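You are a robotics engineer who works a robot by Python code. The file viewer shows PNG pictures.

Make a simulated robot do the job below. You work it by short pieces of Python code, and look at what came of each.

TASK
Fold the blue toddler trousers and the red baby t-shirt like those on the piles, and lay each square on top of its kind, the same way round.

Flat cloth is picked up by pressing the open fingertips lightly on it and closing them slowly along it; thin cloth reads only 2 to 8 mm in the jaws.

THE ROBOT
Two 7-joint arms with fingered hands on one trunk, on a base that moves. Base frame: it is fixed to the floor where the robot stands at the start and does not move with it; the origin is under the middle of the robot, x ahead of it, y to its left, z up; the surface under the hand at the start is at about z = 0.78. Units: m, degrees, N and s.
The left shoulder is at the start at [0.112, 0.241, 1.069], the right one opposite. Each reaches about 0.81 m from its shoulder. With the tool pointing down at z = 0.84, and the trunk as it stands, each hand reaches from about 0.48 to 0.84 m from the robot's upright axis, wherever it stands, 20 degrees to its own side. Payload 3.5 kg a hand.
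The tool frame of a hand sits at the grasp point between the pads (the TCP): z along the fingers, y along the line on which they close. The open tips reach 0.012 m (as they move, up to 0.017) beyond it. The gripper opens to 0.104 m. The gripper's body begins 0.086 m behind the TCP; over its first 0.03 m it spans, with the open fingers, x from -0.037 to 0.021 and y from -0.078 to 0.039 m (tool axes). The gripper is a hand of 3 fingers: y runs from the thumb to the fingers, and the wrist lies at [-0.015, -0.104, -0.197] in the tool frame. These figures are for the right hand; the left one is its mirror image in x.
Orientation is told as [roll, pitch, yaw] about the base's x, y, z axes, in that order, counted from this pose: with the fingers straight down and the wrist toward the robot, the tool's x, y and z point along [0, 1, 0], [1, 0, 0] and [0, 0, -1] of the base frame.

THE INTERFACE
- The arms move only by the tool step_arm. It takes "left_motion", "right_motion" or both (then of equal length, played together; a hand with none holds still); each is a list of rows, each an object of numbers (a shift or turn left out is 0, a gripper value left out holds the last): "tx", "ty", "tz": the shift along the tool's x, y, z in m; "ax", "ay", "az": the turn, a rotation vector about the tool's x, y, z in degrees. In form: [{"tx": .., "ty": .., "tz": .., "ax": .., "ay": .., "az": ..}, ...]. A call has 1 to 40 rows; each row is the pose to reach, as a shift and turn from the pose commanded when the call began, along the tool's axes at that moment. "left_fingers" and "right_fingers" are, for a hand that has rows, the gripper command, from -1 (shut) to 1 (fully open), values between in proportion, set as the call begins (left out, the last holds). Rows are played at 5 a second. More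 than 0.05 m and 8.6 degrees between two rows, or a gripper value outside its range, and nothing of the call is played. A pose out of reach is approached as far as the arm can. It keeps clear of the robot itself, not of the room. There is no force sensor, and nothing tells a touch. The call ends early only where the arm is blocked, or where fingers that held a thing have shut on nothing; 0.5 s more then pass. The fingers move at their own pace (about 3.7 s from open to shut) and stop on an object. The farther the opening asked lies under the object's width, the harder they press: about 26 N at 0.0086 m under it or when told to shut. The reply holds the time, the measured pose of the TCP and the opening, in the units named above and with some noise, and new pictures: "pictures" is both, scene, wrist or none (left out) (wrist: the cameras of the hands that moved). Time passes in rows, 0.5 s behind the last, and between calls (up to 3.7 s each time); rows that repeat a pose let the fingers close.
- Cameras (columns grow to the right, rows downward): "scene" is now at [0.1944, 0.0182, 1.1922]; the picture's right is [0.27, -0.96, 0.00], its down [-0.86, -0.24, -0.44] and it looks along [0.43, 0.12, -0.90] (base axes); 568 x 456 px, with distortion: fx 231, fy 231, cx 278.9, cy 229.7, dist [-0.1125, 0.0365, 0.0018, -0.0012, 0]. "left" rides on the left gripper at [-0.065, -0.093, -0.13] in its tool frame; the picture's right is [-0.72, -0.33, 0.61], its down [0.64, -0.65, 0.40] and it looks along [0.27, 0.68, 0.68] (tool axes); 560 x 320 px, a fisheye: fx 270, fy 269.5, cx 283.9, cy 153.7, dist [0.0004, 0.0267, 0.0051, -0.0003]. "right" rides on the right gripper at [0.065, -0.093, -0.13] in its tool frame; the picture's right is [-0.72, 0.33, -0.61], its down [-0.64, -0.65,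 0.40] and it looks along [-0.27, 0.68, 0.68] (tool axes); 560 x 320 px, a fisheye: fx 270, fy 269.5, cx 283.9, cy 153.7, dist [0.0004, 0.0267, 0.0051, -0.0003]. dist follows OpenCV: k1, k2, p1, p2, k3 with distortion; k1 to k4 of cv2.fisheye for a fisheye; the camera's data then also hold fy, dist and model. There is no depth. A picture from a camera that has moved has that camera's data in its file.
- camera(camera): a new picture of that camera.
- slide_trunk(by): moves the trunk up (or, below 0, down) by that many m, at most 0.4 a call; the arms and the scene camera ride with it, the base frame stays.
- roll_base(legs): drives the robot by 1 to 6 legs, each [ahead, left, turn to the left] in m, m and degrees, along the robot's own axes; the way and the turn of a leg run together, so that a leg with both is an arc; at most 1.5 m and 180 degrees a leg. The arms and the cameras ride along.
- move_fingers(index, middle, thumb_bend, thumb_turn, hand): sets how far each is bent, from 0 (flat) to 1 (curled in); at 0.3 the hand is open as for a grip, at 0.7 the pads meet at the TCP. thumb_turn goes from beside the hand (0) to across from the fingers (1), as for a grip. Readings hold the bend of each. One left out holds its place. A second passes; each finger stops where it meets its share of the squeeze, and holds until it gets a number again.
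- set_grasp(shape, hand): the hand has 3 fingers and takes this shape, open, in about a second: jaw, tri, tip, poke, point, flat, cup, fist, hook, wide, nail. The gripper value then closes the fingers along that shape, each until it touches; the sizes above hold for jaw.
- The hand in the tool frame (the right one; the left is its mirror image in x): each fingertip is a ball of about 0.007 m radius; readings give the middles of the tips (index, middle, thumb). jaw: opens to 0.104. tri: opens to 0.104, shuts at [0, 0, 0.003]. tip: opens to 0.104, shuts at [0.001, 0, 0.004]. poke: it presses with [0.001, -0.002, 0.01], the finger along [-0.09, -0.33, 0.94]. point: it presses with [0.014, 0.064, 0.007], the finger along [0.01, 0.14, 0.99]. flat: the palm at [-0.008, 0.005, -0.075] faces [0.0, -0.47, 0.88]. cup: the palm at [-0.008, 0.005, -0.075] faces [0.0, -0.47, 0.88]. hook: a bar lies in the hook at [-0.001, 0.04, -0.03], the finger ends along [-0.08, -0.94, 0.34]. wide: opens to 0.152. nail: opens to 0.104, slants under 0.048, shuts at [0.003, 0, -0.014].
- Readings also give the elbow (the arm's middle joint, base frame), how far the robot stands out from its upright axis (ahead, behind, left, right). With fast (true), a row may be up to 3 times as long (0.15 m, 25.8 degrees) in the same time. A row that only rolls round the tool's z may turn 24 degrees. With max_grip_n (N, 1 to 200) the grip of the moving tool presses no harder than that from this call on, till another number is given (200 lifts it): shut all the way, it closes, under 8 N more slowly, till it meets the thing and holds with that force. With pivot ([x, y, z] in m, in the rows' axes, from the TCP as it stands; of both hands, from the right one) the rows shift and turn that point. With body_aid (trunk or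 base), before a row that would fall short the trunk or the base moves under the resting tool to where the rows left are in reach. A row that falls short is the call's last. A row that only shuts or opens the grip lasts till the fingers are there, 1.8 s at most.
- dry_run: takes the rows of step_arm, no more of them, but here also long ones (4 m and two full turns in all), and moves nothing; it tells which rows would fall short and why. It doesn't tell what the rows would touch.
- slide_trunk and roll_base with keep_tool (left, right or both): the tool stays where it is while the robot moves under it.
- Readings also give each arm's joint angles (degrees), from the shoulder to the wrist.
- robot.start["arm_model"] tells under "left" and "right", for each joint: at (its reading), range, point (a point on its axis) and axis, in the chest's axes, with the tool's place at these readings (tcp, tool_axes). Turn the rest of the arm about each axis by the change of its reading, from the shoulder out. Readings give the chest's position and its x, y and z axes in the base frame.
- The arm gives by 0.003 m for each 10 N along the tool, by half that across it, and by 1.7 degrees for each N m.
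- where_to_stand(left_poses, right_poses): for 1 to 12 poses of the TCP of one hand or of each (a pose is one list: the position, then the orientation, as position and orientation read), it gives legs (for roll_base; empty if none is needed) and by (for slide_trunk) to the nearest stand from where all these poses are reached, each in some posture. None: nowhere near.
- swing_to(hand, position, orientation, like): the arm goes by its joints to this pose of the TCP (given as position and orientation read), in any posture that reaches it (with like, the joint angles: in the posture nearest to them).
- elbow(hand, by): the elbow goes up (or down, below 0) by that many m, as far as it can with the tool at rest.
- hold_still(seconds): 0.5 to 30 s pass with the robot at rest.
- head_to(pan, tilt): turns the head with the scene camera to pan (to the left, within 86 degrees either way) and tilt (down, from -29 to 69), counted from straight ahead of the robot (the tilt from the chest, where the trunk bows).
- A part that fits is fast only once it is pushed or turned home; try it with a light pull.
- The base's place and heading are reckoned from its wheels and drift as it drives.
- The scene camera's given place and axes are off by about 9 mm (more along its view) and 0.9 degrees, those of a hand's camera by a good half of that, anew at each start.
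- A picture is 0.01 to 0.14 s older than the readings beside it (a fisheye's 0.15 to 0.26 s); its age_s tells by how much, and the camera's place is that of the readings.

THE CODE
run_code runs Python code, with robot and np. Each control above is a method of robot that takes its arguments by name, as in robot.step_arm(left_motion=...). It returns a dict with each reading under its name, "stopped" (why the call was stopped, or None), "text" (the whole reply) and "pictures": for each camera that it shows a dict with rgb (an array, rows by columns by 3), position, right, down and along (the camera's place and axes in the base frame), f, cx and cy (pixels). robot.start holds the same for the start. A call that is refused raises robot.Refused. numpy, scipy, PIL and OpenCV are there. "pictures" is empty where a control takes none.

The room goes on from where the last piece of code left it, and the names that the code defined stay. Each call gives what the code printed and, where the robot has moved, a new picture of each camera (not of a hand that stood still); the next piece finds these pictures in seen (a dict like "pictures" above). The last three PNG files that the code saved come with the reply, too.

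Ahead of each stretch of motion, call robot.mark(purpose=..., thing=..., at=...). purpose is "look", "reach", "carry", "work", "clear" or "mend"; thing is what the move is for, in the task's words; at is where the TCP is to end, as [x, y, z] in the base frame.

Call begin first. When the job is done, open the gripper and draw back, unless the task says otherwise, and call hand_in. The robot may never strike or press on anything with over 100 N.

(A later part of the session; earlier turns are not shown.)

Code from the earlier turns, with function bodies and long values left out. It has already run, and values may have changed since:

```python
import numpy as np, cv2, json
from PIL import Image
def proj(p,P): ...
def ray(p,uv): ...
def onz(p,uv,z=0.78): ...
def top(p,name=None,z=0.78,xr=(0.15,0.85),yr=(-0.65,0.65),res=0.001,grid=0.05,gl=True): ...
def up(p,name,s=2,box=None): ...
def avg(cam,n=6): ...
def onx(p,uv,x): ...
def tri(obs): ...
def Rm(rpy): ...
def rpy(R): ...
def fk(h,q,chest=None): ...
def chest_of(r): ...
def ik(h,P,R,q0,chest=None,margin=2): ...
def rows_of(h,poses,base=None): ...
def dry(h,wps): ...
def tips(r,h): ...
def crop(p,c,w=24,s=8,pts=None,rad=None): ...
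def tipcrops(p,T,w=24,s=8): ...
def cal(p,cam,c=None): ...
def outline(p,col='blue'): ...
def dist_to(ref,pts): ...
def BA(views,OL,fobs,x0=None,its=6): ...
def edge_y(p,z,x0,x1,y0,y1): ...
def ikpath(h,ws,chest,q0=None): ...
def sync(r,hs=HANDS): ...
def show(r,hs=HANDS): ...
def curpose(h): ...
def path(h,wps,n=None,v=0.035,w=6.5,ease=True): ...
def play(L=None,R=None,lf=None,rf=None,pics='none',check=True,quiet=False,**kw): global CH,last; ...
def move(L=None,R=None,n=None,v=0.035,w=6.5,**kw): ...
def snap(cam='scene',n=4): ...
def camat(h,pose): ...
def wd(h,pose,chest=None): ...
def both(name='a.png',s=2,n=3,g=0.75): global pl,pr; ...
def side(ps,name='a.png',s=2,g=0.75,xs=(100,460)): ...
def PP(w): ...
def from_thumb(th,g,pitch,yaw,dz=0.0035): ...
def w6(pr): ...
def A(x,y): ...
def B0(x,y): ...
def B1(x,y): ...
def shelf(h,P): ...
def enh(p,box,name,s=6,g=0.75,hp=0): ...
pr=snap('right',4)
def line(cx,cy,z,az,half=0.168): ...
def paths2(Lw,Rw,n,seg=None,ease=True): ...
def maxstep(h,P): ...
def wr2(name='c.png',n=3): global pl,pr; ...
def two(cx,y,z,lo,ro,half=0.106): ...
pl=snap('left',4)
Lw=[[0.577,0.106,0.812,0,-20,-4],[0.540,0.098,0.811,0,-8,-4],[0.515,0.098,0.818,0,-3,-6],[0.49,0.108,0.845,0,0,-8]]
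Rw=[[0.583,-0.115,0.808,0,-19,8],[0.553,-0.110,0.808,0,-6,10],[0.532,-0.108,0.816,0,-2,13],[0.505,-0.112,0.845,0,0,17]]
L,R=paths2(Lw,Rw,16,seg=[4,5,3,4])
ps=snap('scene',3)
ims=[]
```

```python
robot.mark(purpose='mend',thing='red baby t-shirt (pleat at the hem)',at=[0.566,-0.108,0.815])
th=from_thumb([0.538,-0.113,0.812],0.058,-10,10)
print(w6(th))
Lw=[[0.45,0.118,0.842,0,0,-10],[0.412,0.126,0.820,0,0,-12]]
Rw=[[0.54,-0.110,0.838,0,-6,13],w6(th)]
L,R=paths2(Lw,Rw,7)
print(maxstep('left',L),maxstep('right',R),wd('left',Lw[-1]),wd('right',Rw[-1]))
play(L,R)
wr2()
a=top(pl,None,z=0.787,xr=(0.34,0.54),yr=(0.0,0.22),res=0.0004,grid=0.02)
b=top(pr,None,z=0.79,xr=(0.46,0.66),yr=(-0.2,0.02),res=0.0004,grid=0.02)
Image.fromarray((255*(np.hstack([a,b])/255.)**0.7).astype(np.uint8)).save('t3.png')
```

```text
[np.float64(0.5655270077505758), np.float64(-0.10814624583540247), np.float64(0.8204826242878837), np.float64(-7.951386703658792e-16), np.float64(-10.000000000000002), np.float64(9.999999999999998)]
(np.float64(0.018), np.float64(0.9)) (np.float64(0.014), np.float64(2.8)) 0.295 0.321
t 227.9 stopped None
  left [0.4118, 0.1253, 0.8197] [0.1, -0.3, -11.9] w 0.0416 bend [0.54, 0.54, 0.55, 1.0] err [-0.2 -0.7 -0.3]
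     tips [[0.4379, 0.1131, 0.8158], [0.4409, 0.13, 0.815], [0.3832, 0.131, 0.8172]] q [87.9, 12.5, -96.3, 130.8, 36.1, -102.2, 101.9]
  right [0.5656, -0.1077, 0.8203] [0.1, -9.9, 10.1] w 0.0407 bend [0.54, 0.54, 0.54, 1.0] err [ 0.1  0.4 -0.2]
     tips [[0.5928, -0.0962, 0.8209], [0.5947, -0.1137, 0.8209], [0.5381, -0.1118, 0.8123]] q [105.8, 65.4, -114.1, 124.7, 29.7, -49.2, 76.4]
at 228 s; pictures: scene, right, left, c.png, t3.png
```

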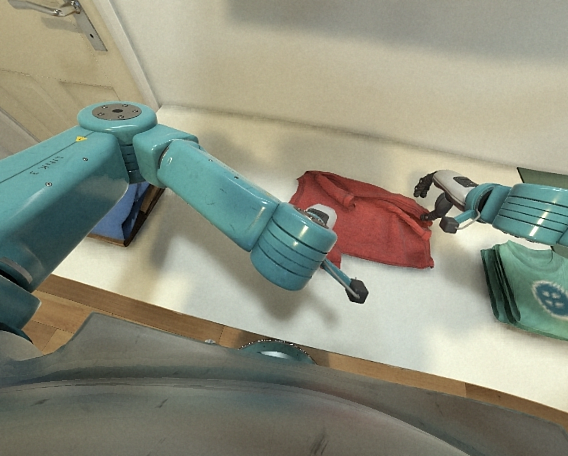

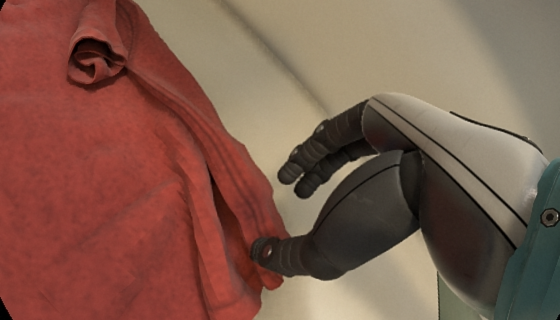

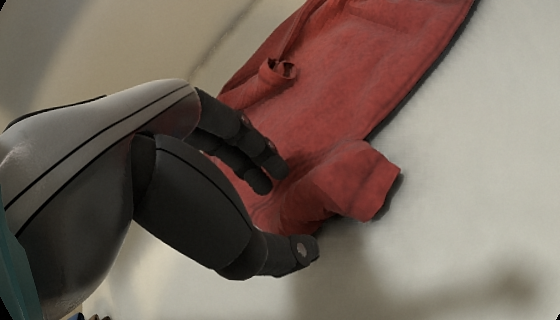

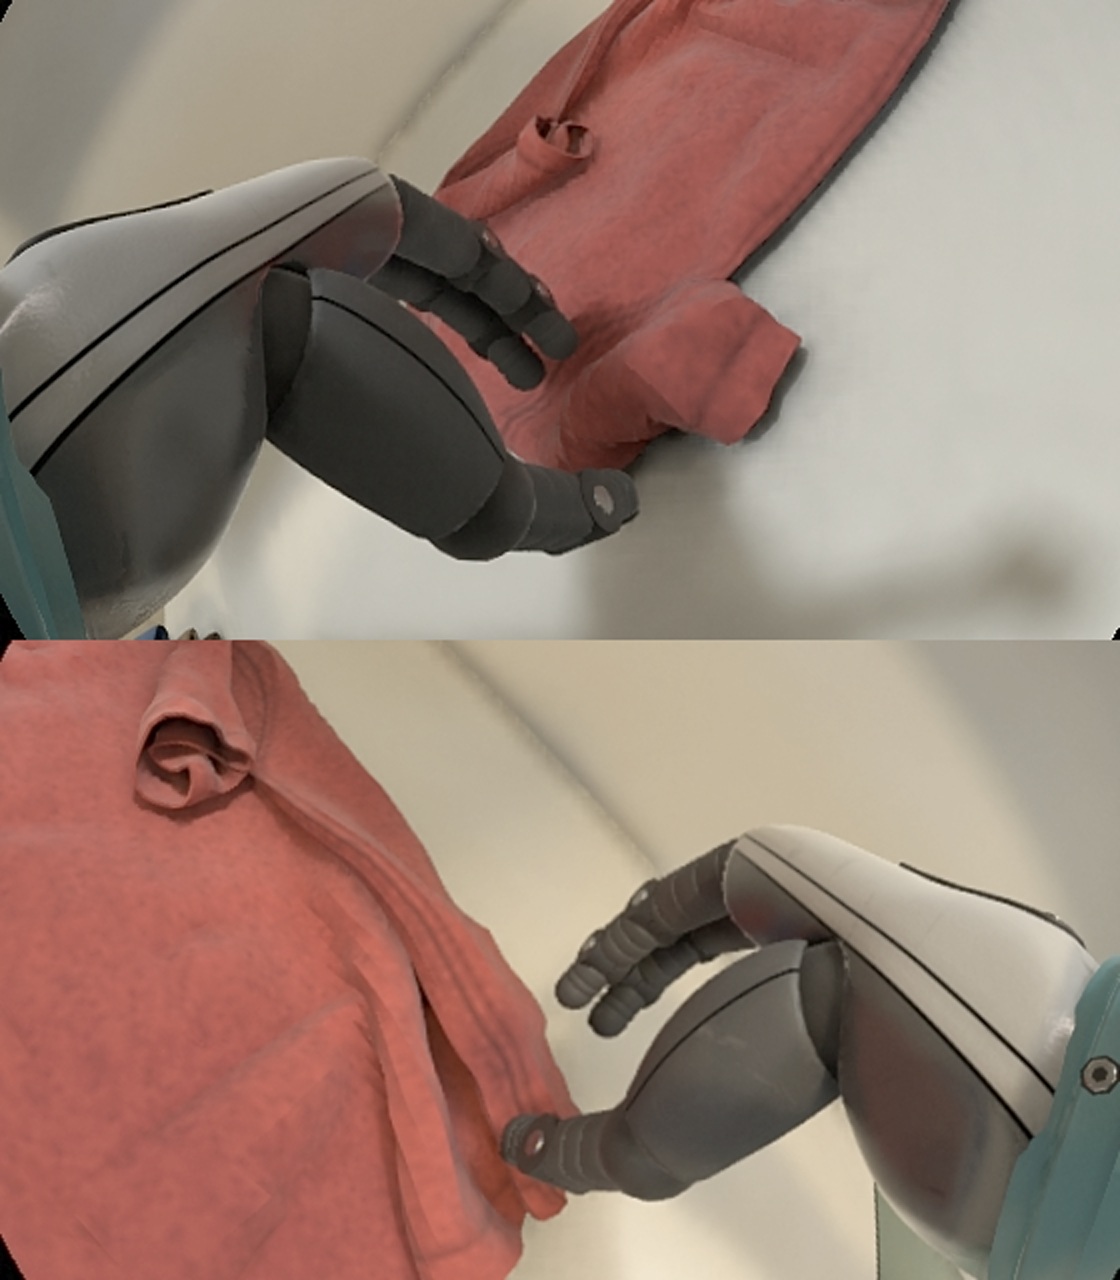

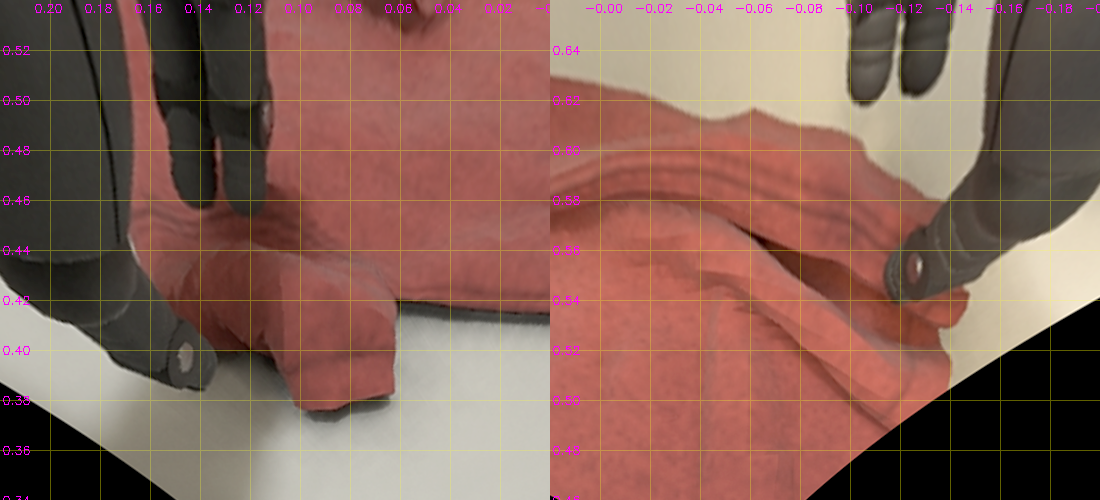

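```python
robot.mark(purpose='mend',thing='red baby t-shirt (smooth out the pleat; pinch the near sleeve)',at=[0.62,-0.105,0.799])
t0=w6(from_thumb([0.537,-0.112,0.7903],0.057,-10,10))
t1=w6(from_thumb([0.588,-0.110,0.7900],0.057,-10,10))
move(L=[[0.416,0.125,0.794,0,0,-12]],R=[t0],n=4)
L=path('left',[[0.433,0.1215,0.7925,0,0,-12]],8,ease=False)
R=path('right',[t1],8)
play(L,R,lf=-1)
wr2()
ps=snap('scene',3)
a=top(ps,None,z=0.79,xr=(0.36,0.68),yr=(-0.2,0.24),res=0.0006,grid=0.02)
b=top(pr,None,z=0.79,xr=(0.36,0.68),yr=(-0.2,0.24),res=0.0006,grid=0.02)
Image.fromarray((255*(np.vstack([a,b])/255.)**0.7).astype(np.uint8)).save('t3.png')
```

```text
t 229.1 stopped None
  left [0.4161, 0.1242, 0.794] [0.1, -0.3, -11.9] w 0.0416 bend [0.54, 0.54, 0.55, 1.0] err [ 0.1 -0.8  0. ]
     tips [[0.4422, 0.112, 0.7901], [0.4452, 0.1289, 0.7893], [0.3875, 0.1299, 0.7915]] q [85.5, 13.0, -99.4, 128.2, 31.8, -99.3, 101.5]
  right [0.5644, -0.1067, 0.7996] [0.1, -10.0, 10.1] w 0.0407 bend [0.54, 0.54, 0.54, 1.0] err [0.4 0.5 0.9]
     tips [[0.5916, -0.0952, 0.8002], [0.5935, -0.1127, 0.8003], [0.5369, -0.1108, 0.7915]] q [101.9, 64.4, -114.0, 123.4, 25.1, -48.3, 79.1]
t 231.1 stopped None
  left [0.4339, 0.1198, 0.7948] [0.0, -0.5, -11.9] w 0.0 bend [0.68, 0.7, 0.7, 1.0] err [ 0.9 -1.7  2.3]
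     tips [[0.441, 0.1122, 0.7901], [0.44, 0.1295, 0.7905], [0.4248, 0.1211, 0.7891]] q [86.8, 13.2, -99.2, 125.0, 32.7, -95.9, 99.8]
  right [0.6148, -0.1045, 0.7993] [0.1, -9.9, 10.1] w 0.0409 bend [0.54, 0.54, 0.54, 1.0] err [-0.2  0.7  0.9]
     tips [[0.642, -0.093, 0.7999], [0.6439, -0.1105, 0.7999], [0.5886, -0.1091, 0.7921]] q [103.9, 57.3, -114.8, 111.6, 31.0, -42.8, 76.4]
at 231 s; pictures: scene, right, left, c.png, t3.png
```

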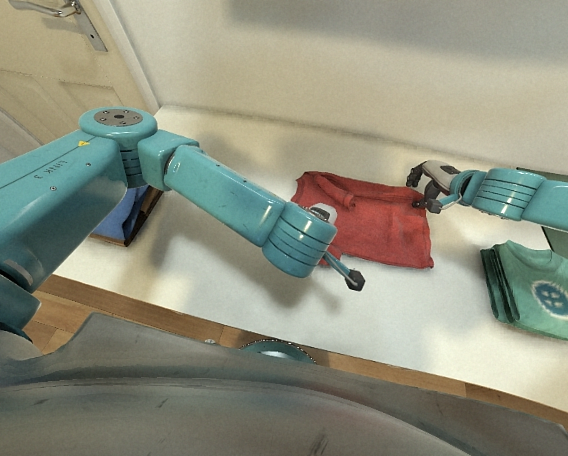

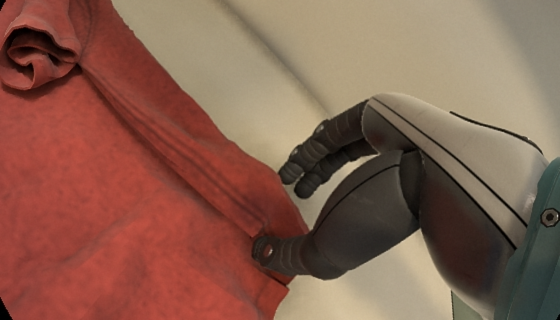

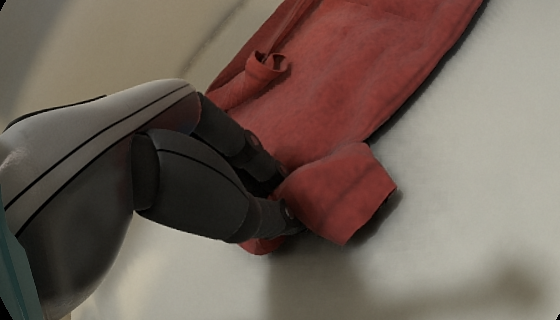

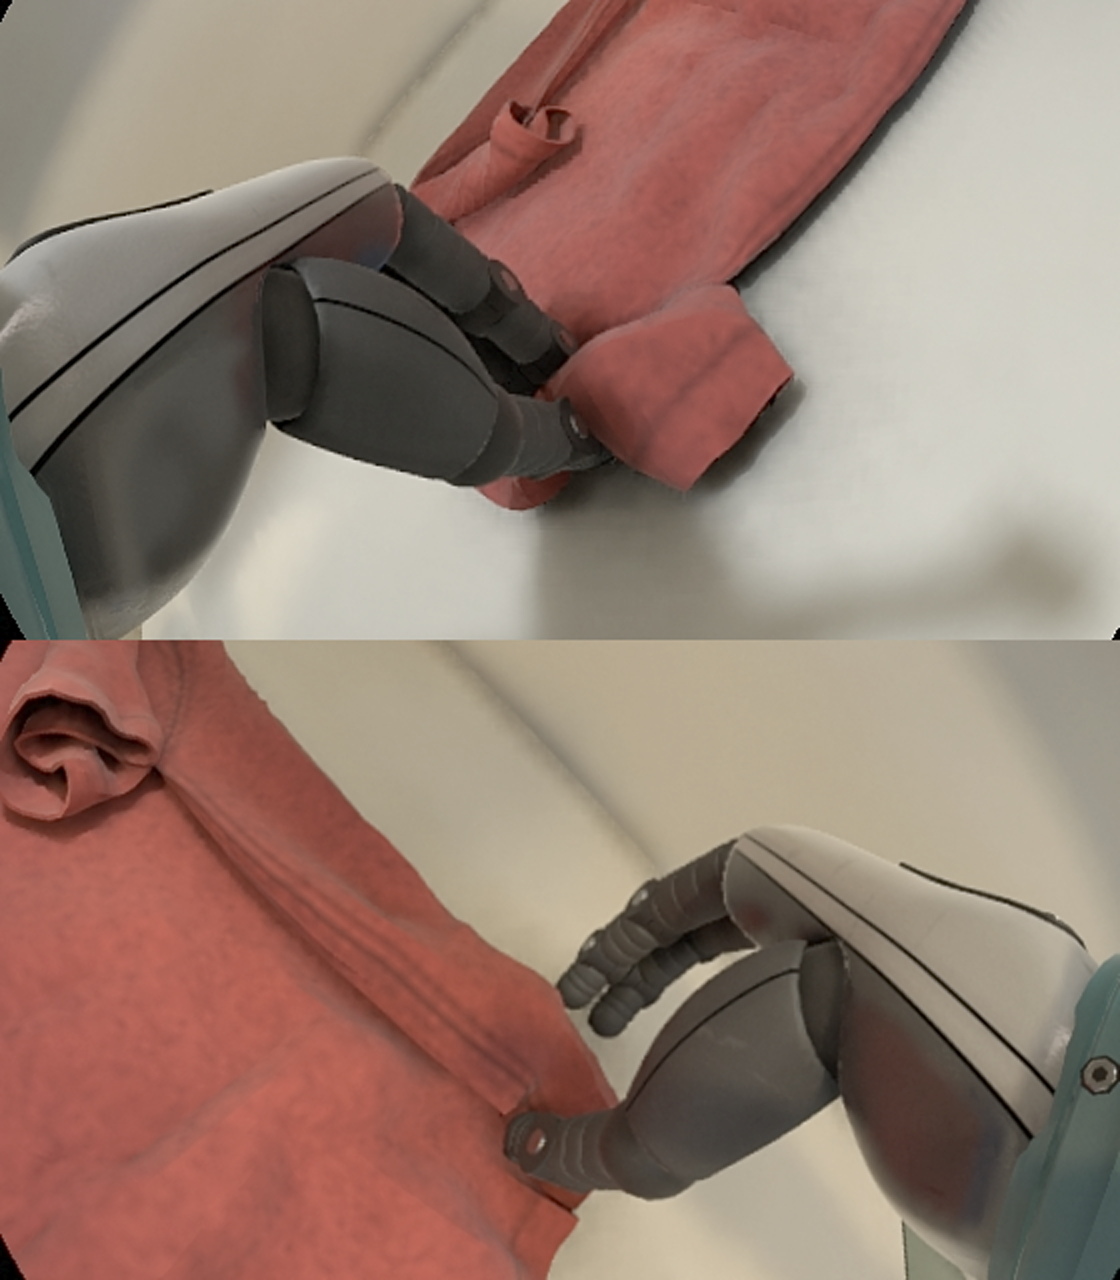

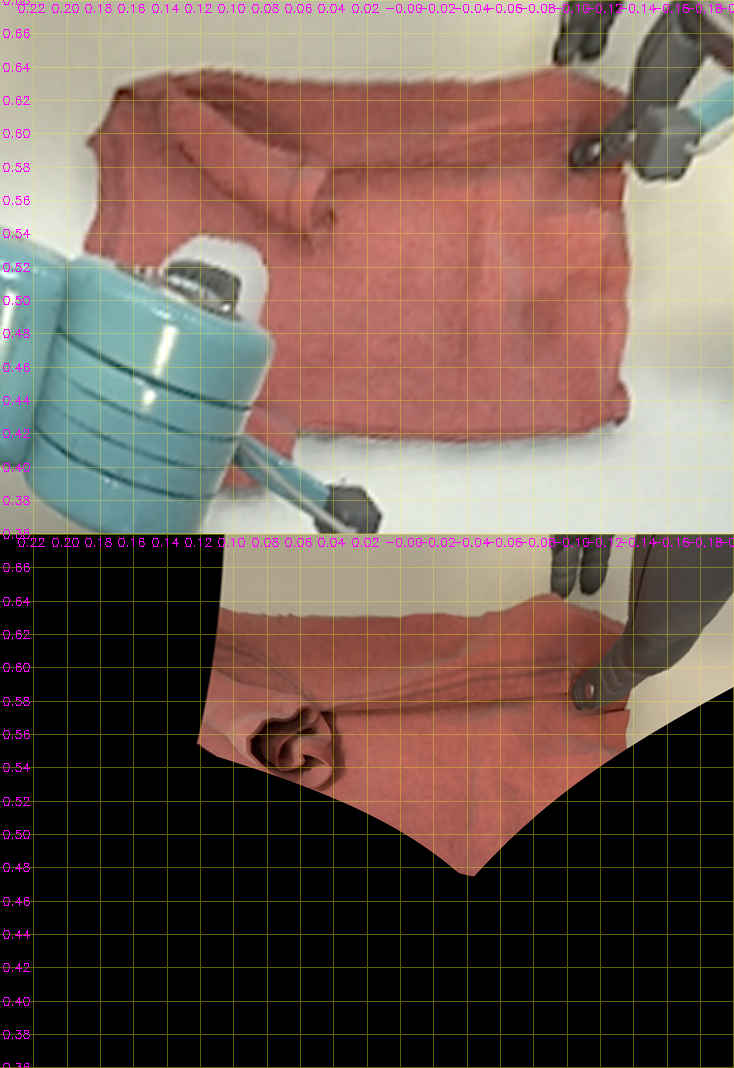

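```python
robot.mark(purpose='reach',thing='red baby t-shirt (near hem corner)',at=[0.429,-0.110,0.794])
Rw=[[0.612,-0.105,0.822,0,-9,10],[0.56,-0.108,0.842,0,-5,15],[0.47,-0.11,0.838,0,0,23],[0.430,-0.110,0.815,0,0,26]]
R=path('right',Rw,11)
print(maxstep('right',R),wd('right',Rw[-1]))
play(R=R)
wr2()
b=top(pr,None,z=0.787,xr=(0.36,0.56),yr=(-0.2,0.02),res=0.0004,grid=0.02)
Image.fromarray((255*(b/255.)**0.7).astype(np.uint8)).save('t3.png')
```

```text
(np.float64(0.027), np.float64(3.1)) 0.238
t 234.0 stopped None
  right [0.4294, -0.1093, 0.8156] [-0.2, 0.1, 25.9] w 0.0418 bend [0.54, 0.54, 0.54, 1.0] err [-0.6  0.7  0.6]
     tips [[0.4522, -0.091, 0.8111], [0.4588, -0.1073, 0.8115], [0.4036, -0.1215, 0.8127]] q [112.1, 82.2, -121.7, 143.8, 42.5, -48.9, 51.8]
at 234 s; pictures: scene, right, c.png, t3.png
```

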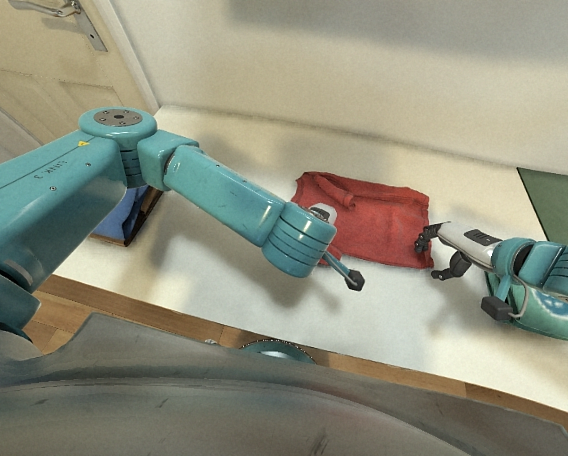

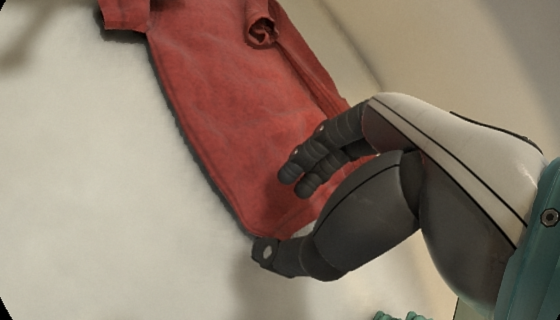

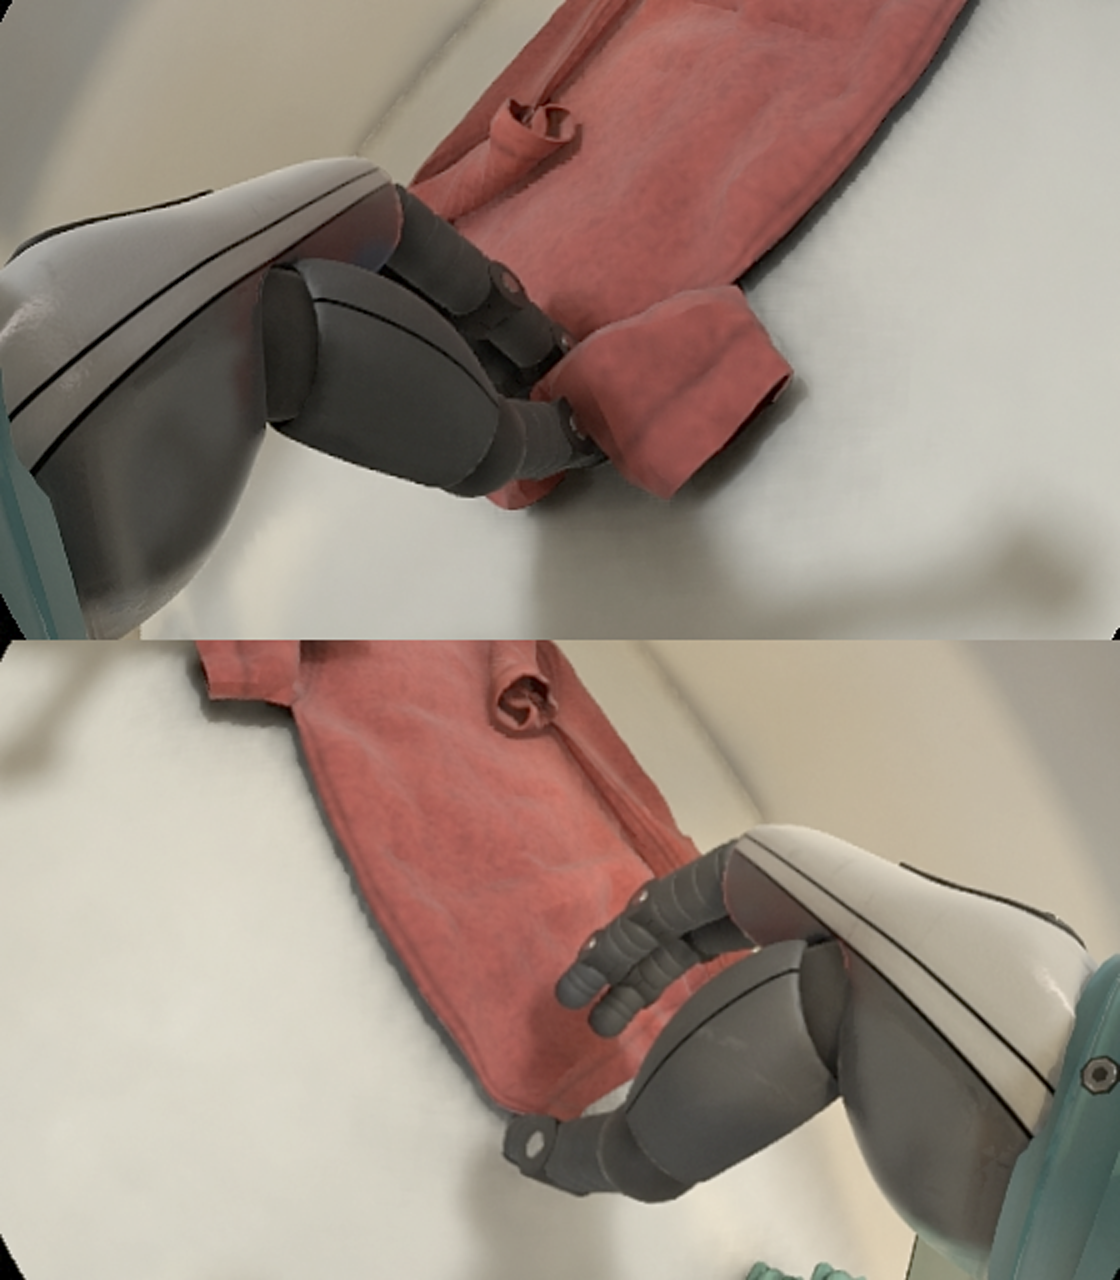

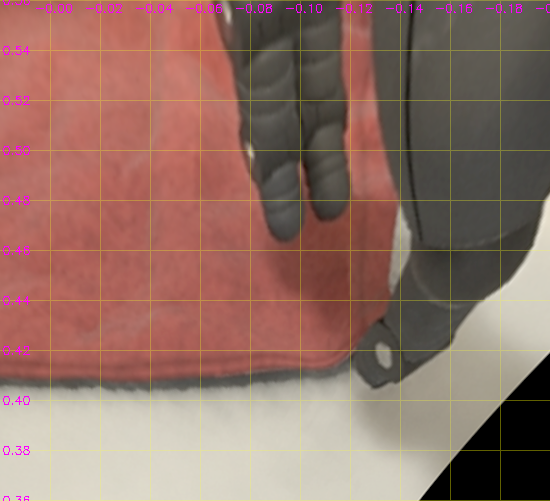

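```python
move(R=[[0.425,-0.110,0.7938,0,0,26]],n=4)
R=path('right',[[0.442,-0.104,0.7922,0,0,26]],8,ease=False)
play(R=R,rf=-1)
wr2()
ps=snap('scene',3)
a=top(ps,None,z=0.79,xr=(0.36,0.68),yr=(-0.2,0.24),res=0.0006,grid=0.02)
b=top(pr,None,z=0.79,xr=(0.36,0.68),yr=(-0.2,0.24),res=0.0006,grid=0.02)
Image.fromarray((255*(np.vstack([a,b])/255.)**0.7).astype(np.uint8)).save('t3.png')
```

```text
t 235.1 stopped None
  right [0.4251, -0.1101, 0.7948] [-0.2, 0.1, 25.8] w 0.042 bend [0.53, 0.54, 0.54, 1.0] err [ 0.1 -0.1  1. ]
     tips [[0.4479, -0.0919, 0.7903], [0.4545, -0.1081, 0.7907], [0.3993, -0.1222, 0.7919]] q [108.0, 81.5, -123.1, 142.8, 36.1, -46.9, 55.0]
t 237.2 stopped None
  right [0.4418, -0.1034, 0.7938] [-0.1, 0.1, 25.8] w 0.0 bend [0.7, 0.71, 0.7, 1.0] err [-0.2  0.6  1.6]
     tips [[0.4403, -0.0975, 0.7901], [0.4481, -0.1123, 0.7896], [0.431, -0.1089, 0.7896]] q [107.6, 77.5, -121.8, 139.9, 37.1, -46.7, 56.5]
at 238 s; pictures: scene, right, c.png, t3.png
```

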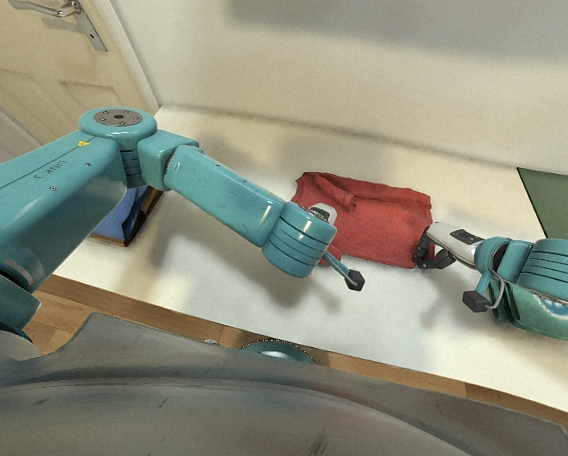

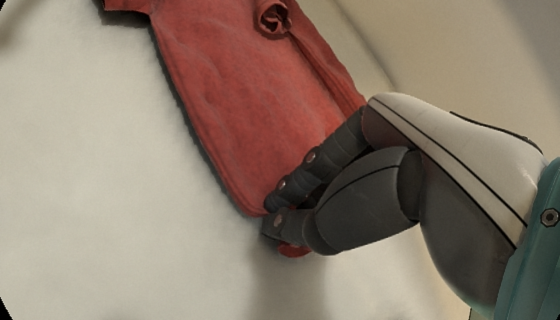

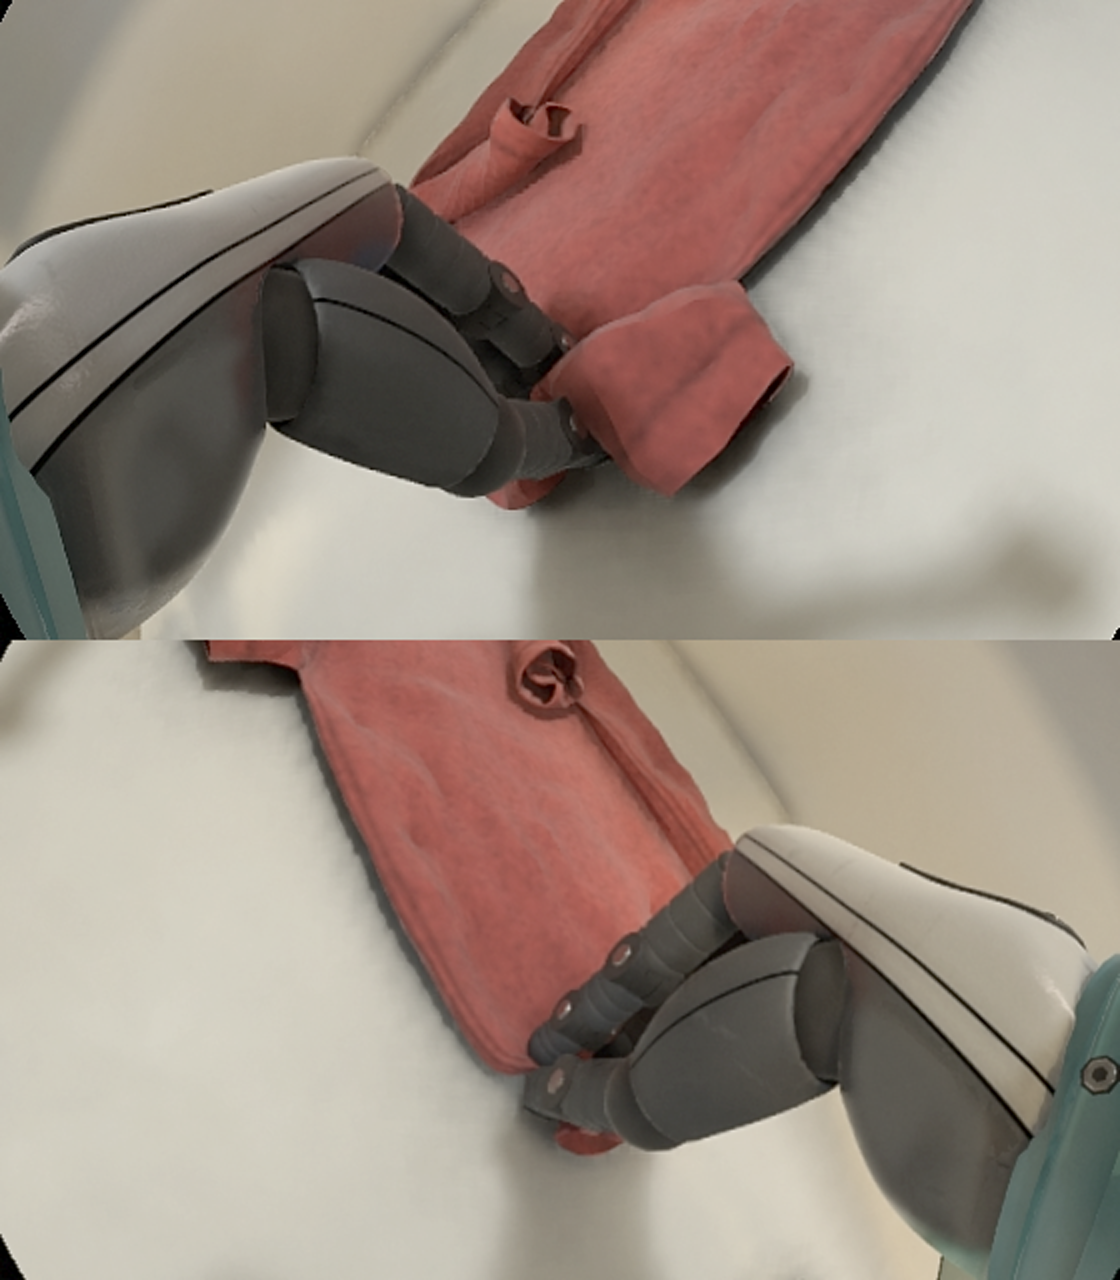

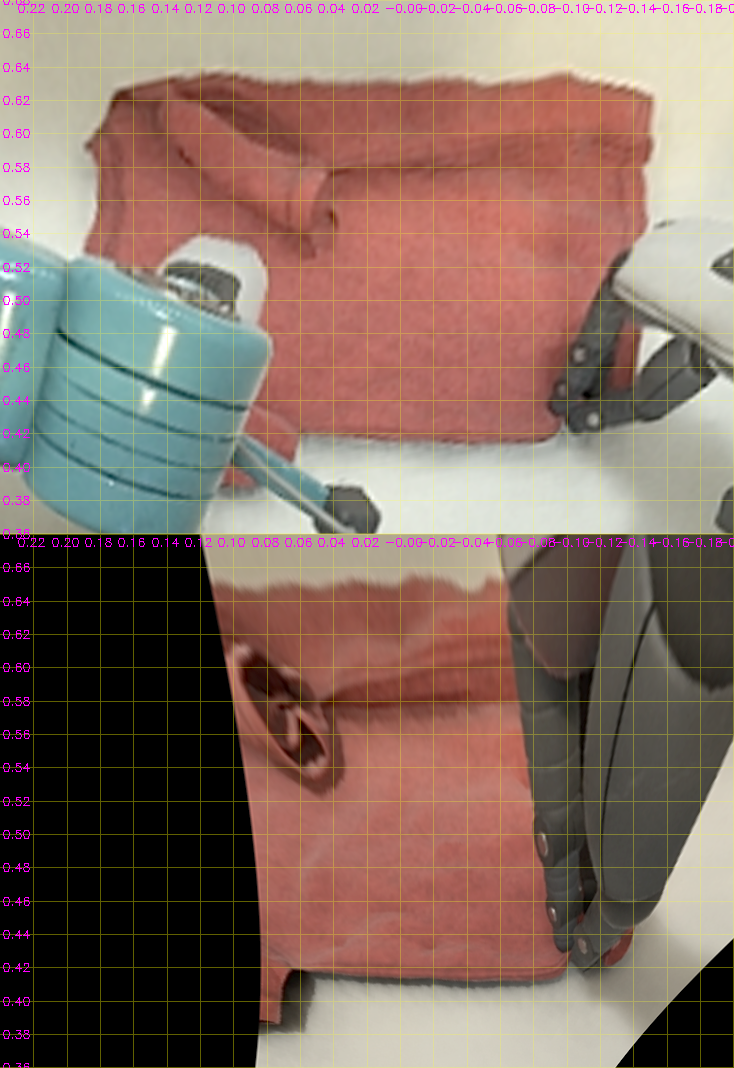

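```python
robot.mark(purpose='work',thing='red baby t-shirt (fold the near side in)',at=[0.527,0.122,0.814])
Lw=[[0.443,0.122,0.822,0,5,-11],[0.476,0.123,0.845,0,14,-9],[0.508,0.123,0.835,0,23,-7],[0.527,0.123,0.814,0,29,-6]]
Rw=[[0.448,-0.106,0.818,0,6,23],[0.474,-0.109,0.835,0,15,17],[0.499,-0.110,0.827,0,24,12],[0.514,-0.110,0.810,0,30,9]]
L,R=paths2(Lw,Rw,14)
print(maxstep('left',L),maxstep('right',R),shelf('left',L),shelf('right',R),wd('left',Lw[-1]),wd('right',Rw[-1]))
play(L,R)
wr2()
ps=snap('scene',3)
ims=[top(p,None,z=0.795,xr=(0.40,0.68),yr=(-0.2,0.24),res=0.0006,grid=0.02) for p in (ps,pl,pr)]
Image.fromarray((255*(np.vstack(ims)/255.)**0.7).astype(np.uint8)).save('t3.png')
```

```text
(np.float64(0.016), np.float64(4.0)) (np.float64(0.013), np.float64(4.5)) 0.131 0.139 0.473 0.399
t 240.8 stopped None
  left [0.5274, 0.1222, 0.8133] [0.1, 28.7, -5.7] w 0.0 bend [0.7, 0.71, 0.7, 1.0] err [ 0.4 -0.8 -0.7]
     tips [[0.5295, 0.116, 0.8068], [0.529, 0.1301, 0.8085], [0.5171, 0.1229, 0.8132]] q [89.9, 8.2, -83.3, 83.2, 68.7, -90.0, 67.9]
  right [0.5147, -0.1098, 0.8101] [0.1, 29.8, 9.0] w 0.0 bend [0.71, 0.71, 0.7, 1.0] err [0.7 0.2 0.1]
     tips [[0.5112, -0.104, 0.8085], [0.5148, -0.1194, 0.806], [0.5062, -0.1105, 0.8109]] q [112.5, 51.1, -113.9, 105.4, 85.9, -67.2, 45.7]
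at 242 s; pictures: scene, right, left, c.png, t3.png
```

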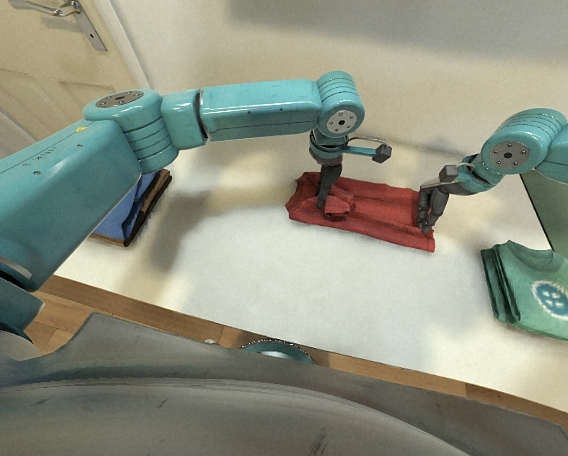

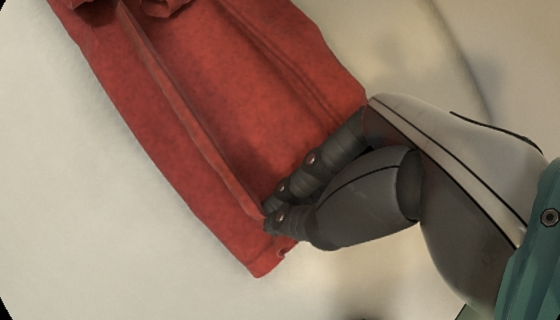

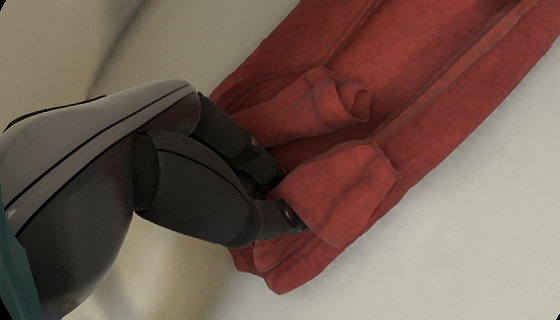

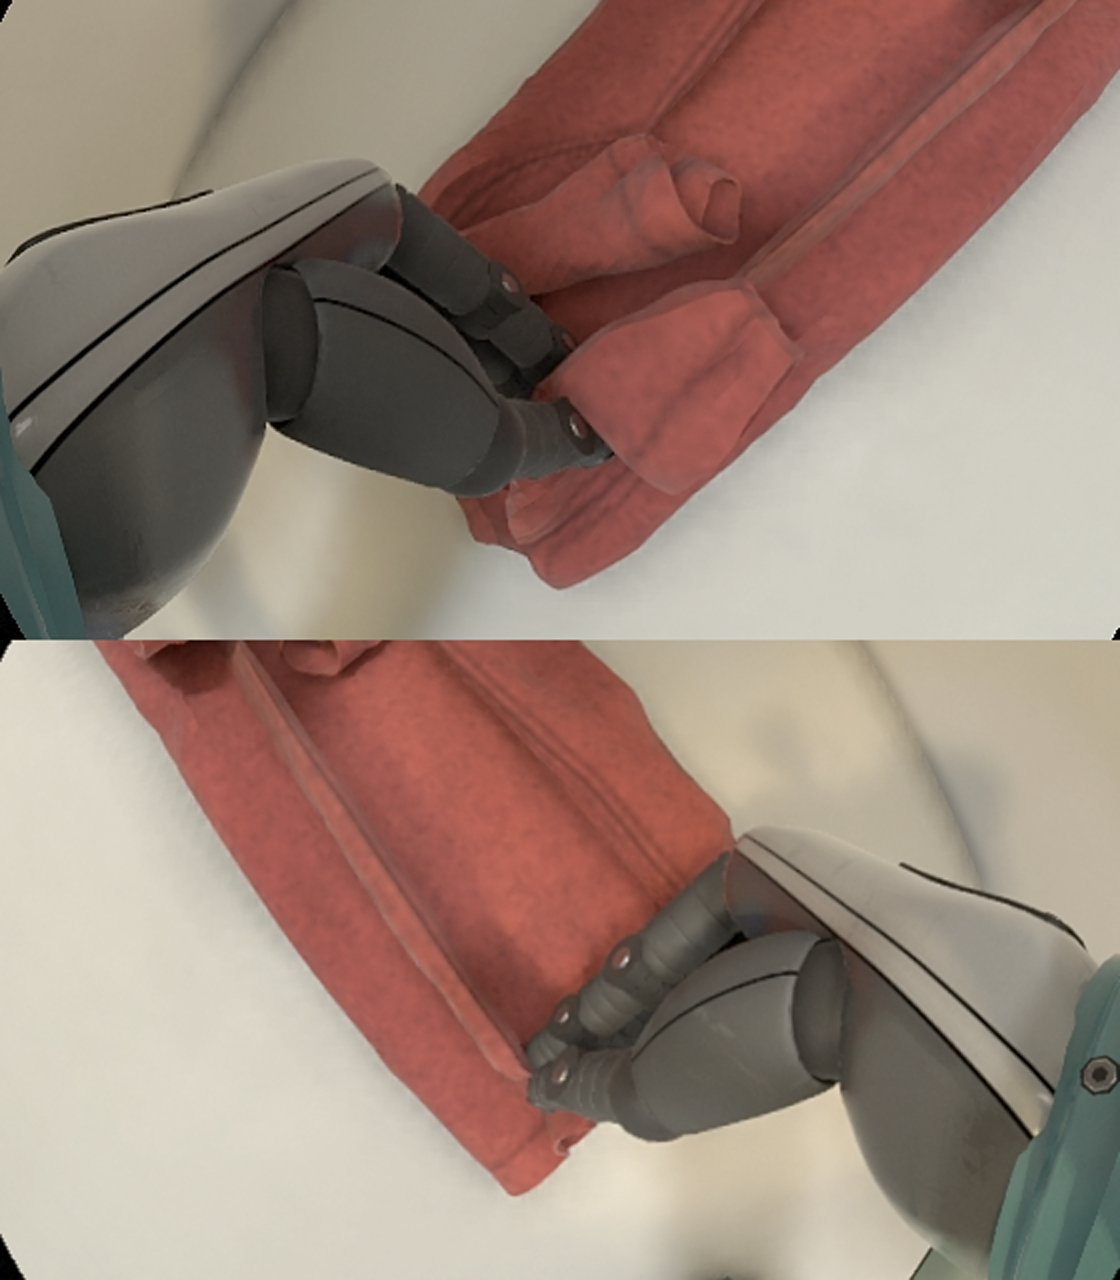

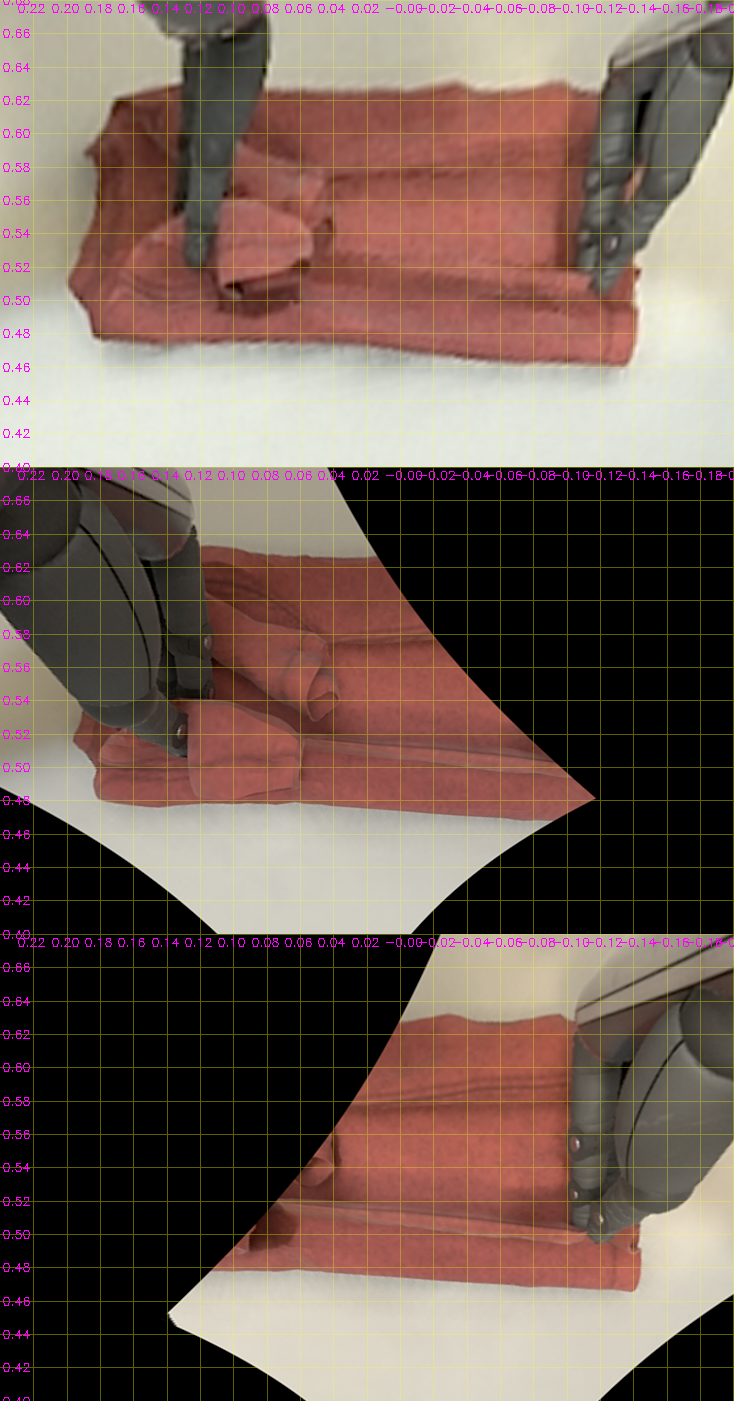

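```python
L,R=paths2([[0.532,0.123,0.814,0,29,-6]],[[0.531,-0.110,0.810,0,30,9]],3,ease=False)
play(L,R,quiet=True)
robot.mark(purpose='clear',thing='red baby t-shirt (let go of the near side)',at=[0.59,0.11,0.865])
Lw=[[0.538,0.122,0.818,0,23,-6],[0.556,0.111,0.823,0,8,-6],[0.582,0.098,0.828,0,-7,-8],[0.588,0.112,0.868,0,-6,-16]]
Rw=[[0.540,-0.109,0.814,0,23,9],[0.560,-0.106,0.819,0,6,9],[0.584,-0.105,0.824,0,-7,11],[0.592,-0.110,0.865,0,-6,20]]
L,R=paths2(Lw,Rw,16,seg=[4,4.5,4,4])
print(maxstep('left',L),maxstep('right',R),shelf('left',L),shelf('right',R))
play(L,R,lf=-0.2,rf=-0.2)
wr2()
ps=snap('scene',3)
ims=[top(p,None,z=0.795,xr=(0.40,0.68),yr=(-0.2,0.24),res=0.0006,grid=0.02) for p in (ps,pl,pr)]
Image.fromarray((255*(np.vstack(ims)/255.)**0.7).astype(np.uint8)).save('t3.png')
```

```text
(np.float64(0.013), np.float64(7.1)) (np.float64(0.011), np.float64(6.7)) 0.138 0.14
t 246.5 stopped None
  left [0.5879, 0.1112, 0.8679] [0.0, -6.1, -16.1] w 0.0414 bend [0.54, 0.54, 0.54, 1.0] err [-0.1 -0.8 -0.1]
     tips [[0.6137, 0.0974, 0.8674], [0.6189, 0.114, 0.8667], [0.56, 0.1189, 0.8614]] q [96.3, 16.0, -90.1, 102.7, 41.5, -76.6, 76.0]
  right [0.5924, -0.1091, 0.8652] [0.2, -6.1, 20.1] w 0.0418 bend [0.54, 0.54, 0.54, 1.0] err [0.4 0.9 0.2]
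     tips [[0.6169, -0.0937, 0.8644], [0.6227, -0.1095, 0.8642], [0.5656, -0.1186, 0.8589]] q [116.7, 63.5, -115.2, 115.8, 57.9, -41.3, 48.6]
at 246 s; pictures: scene, right, left, c.png, t3.png
```

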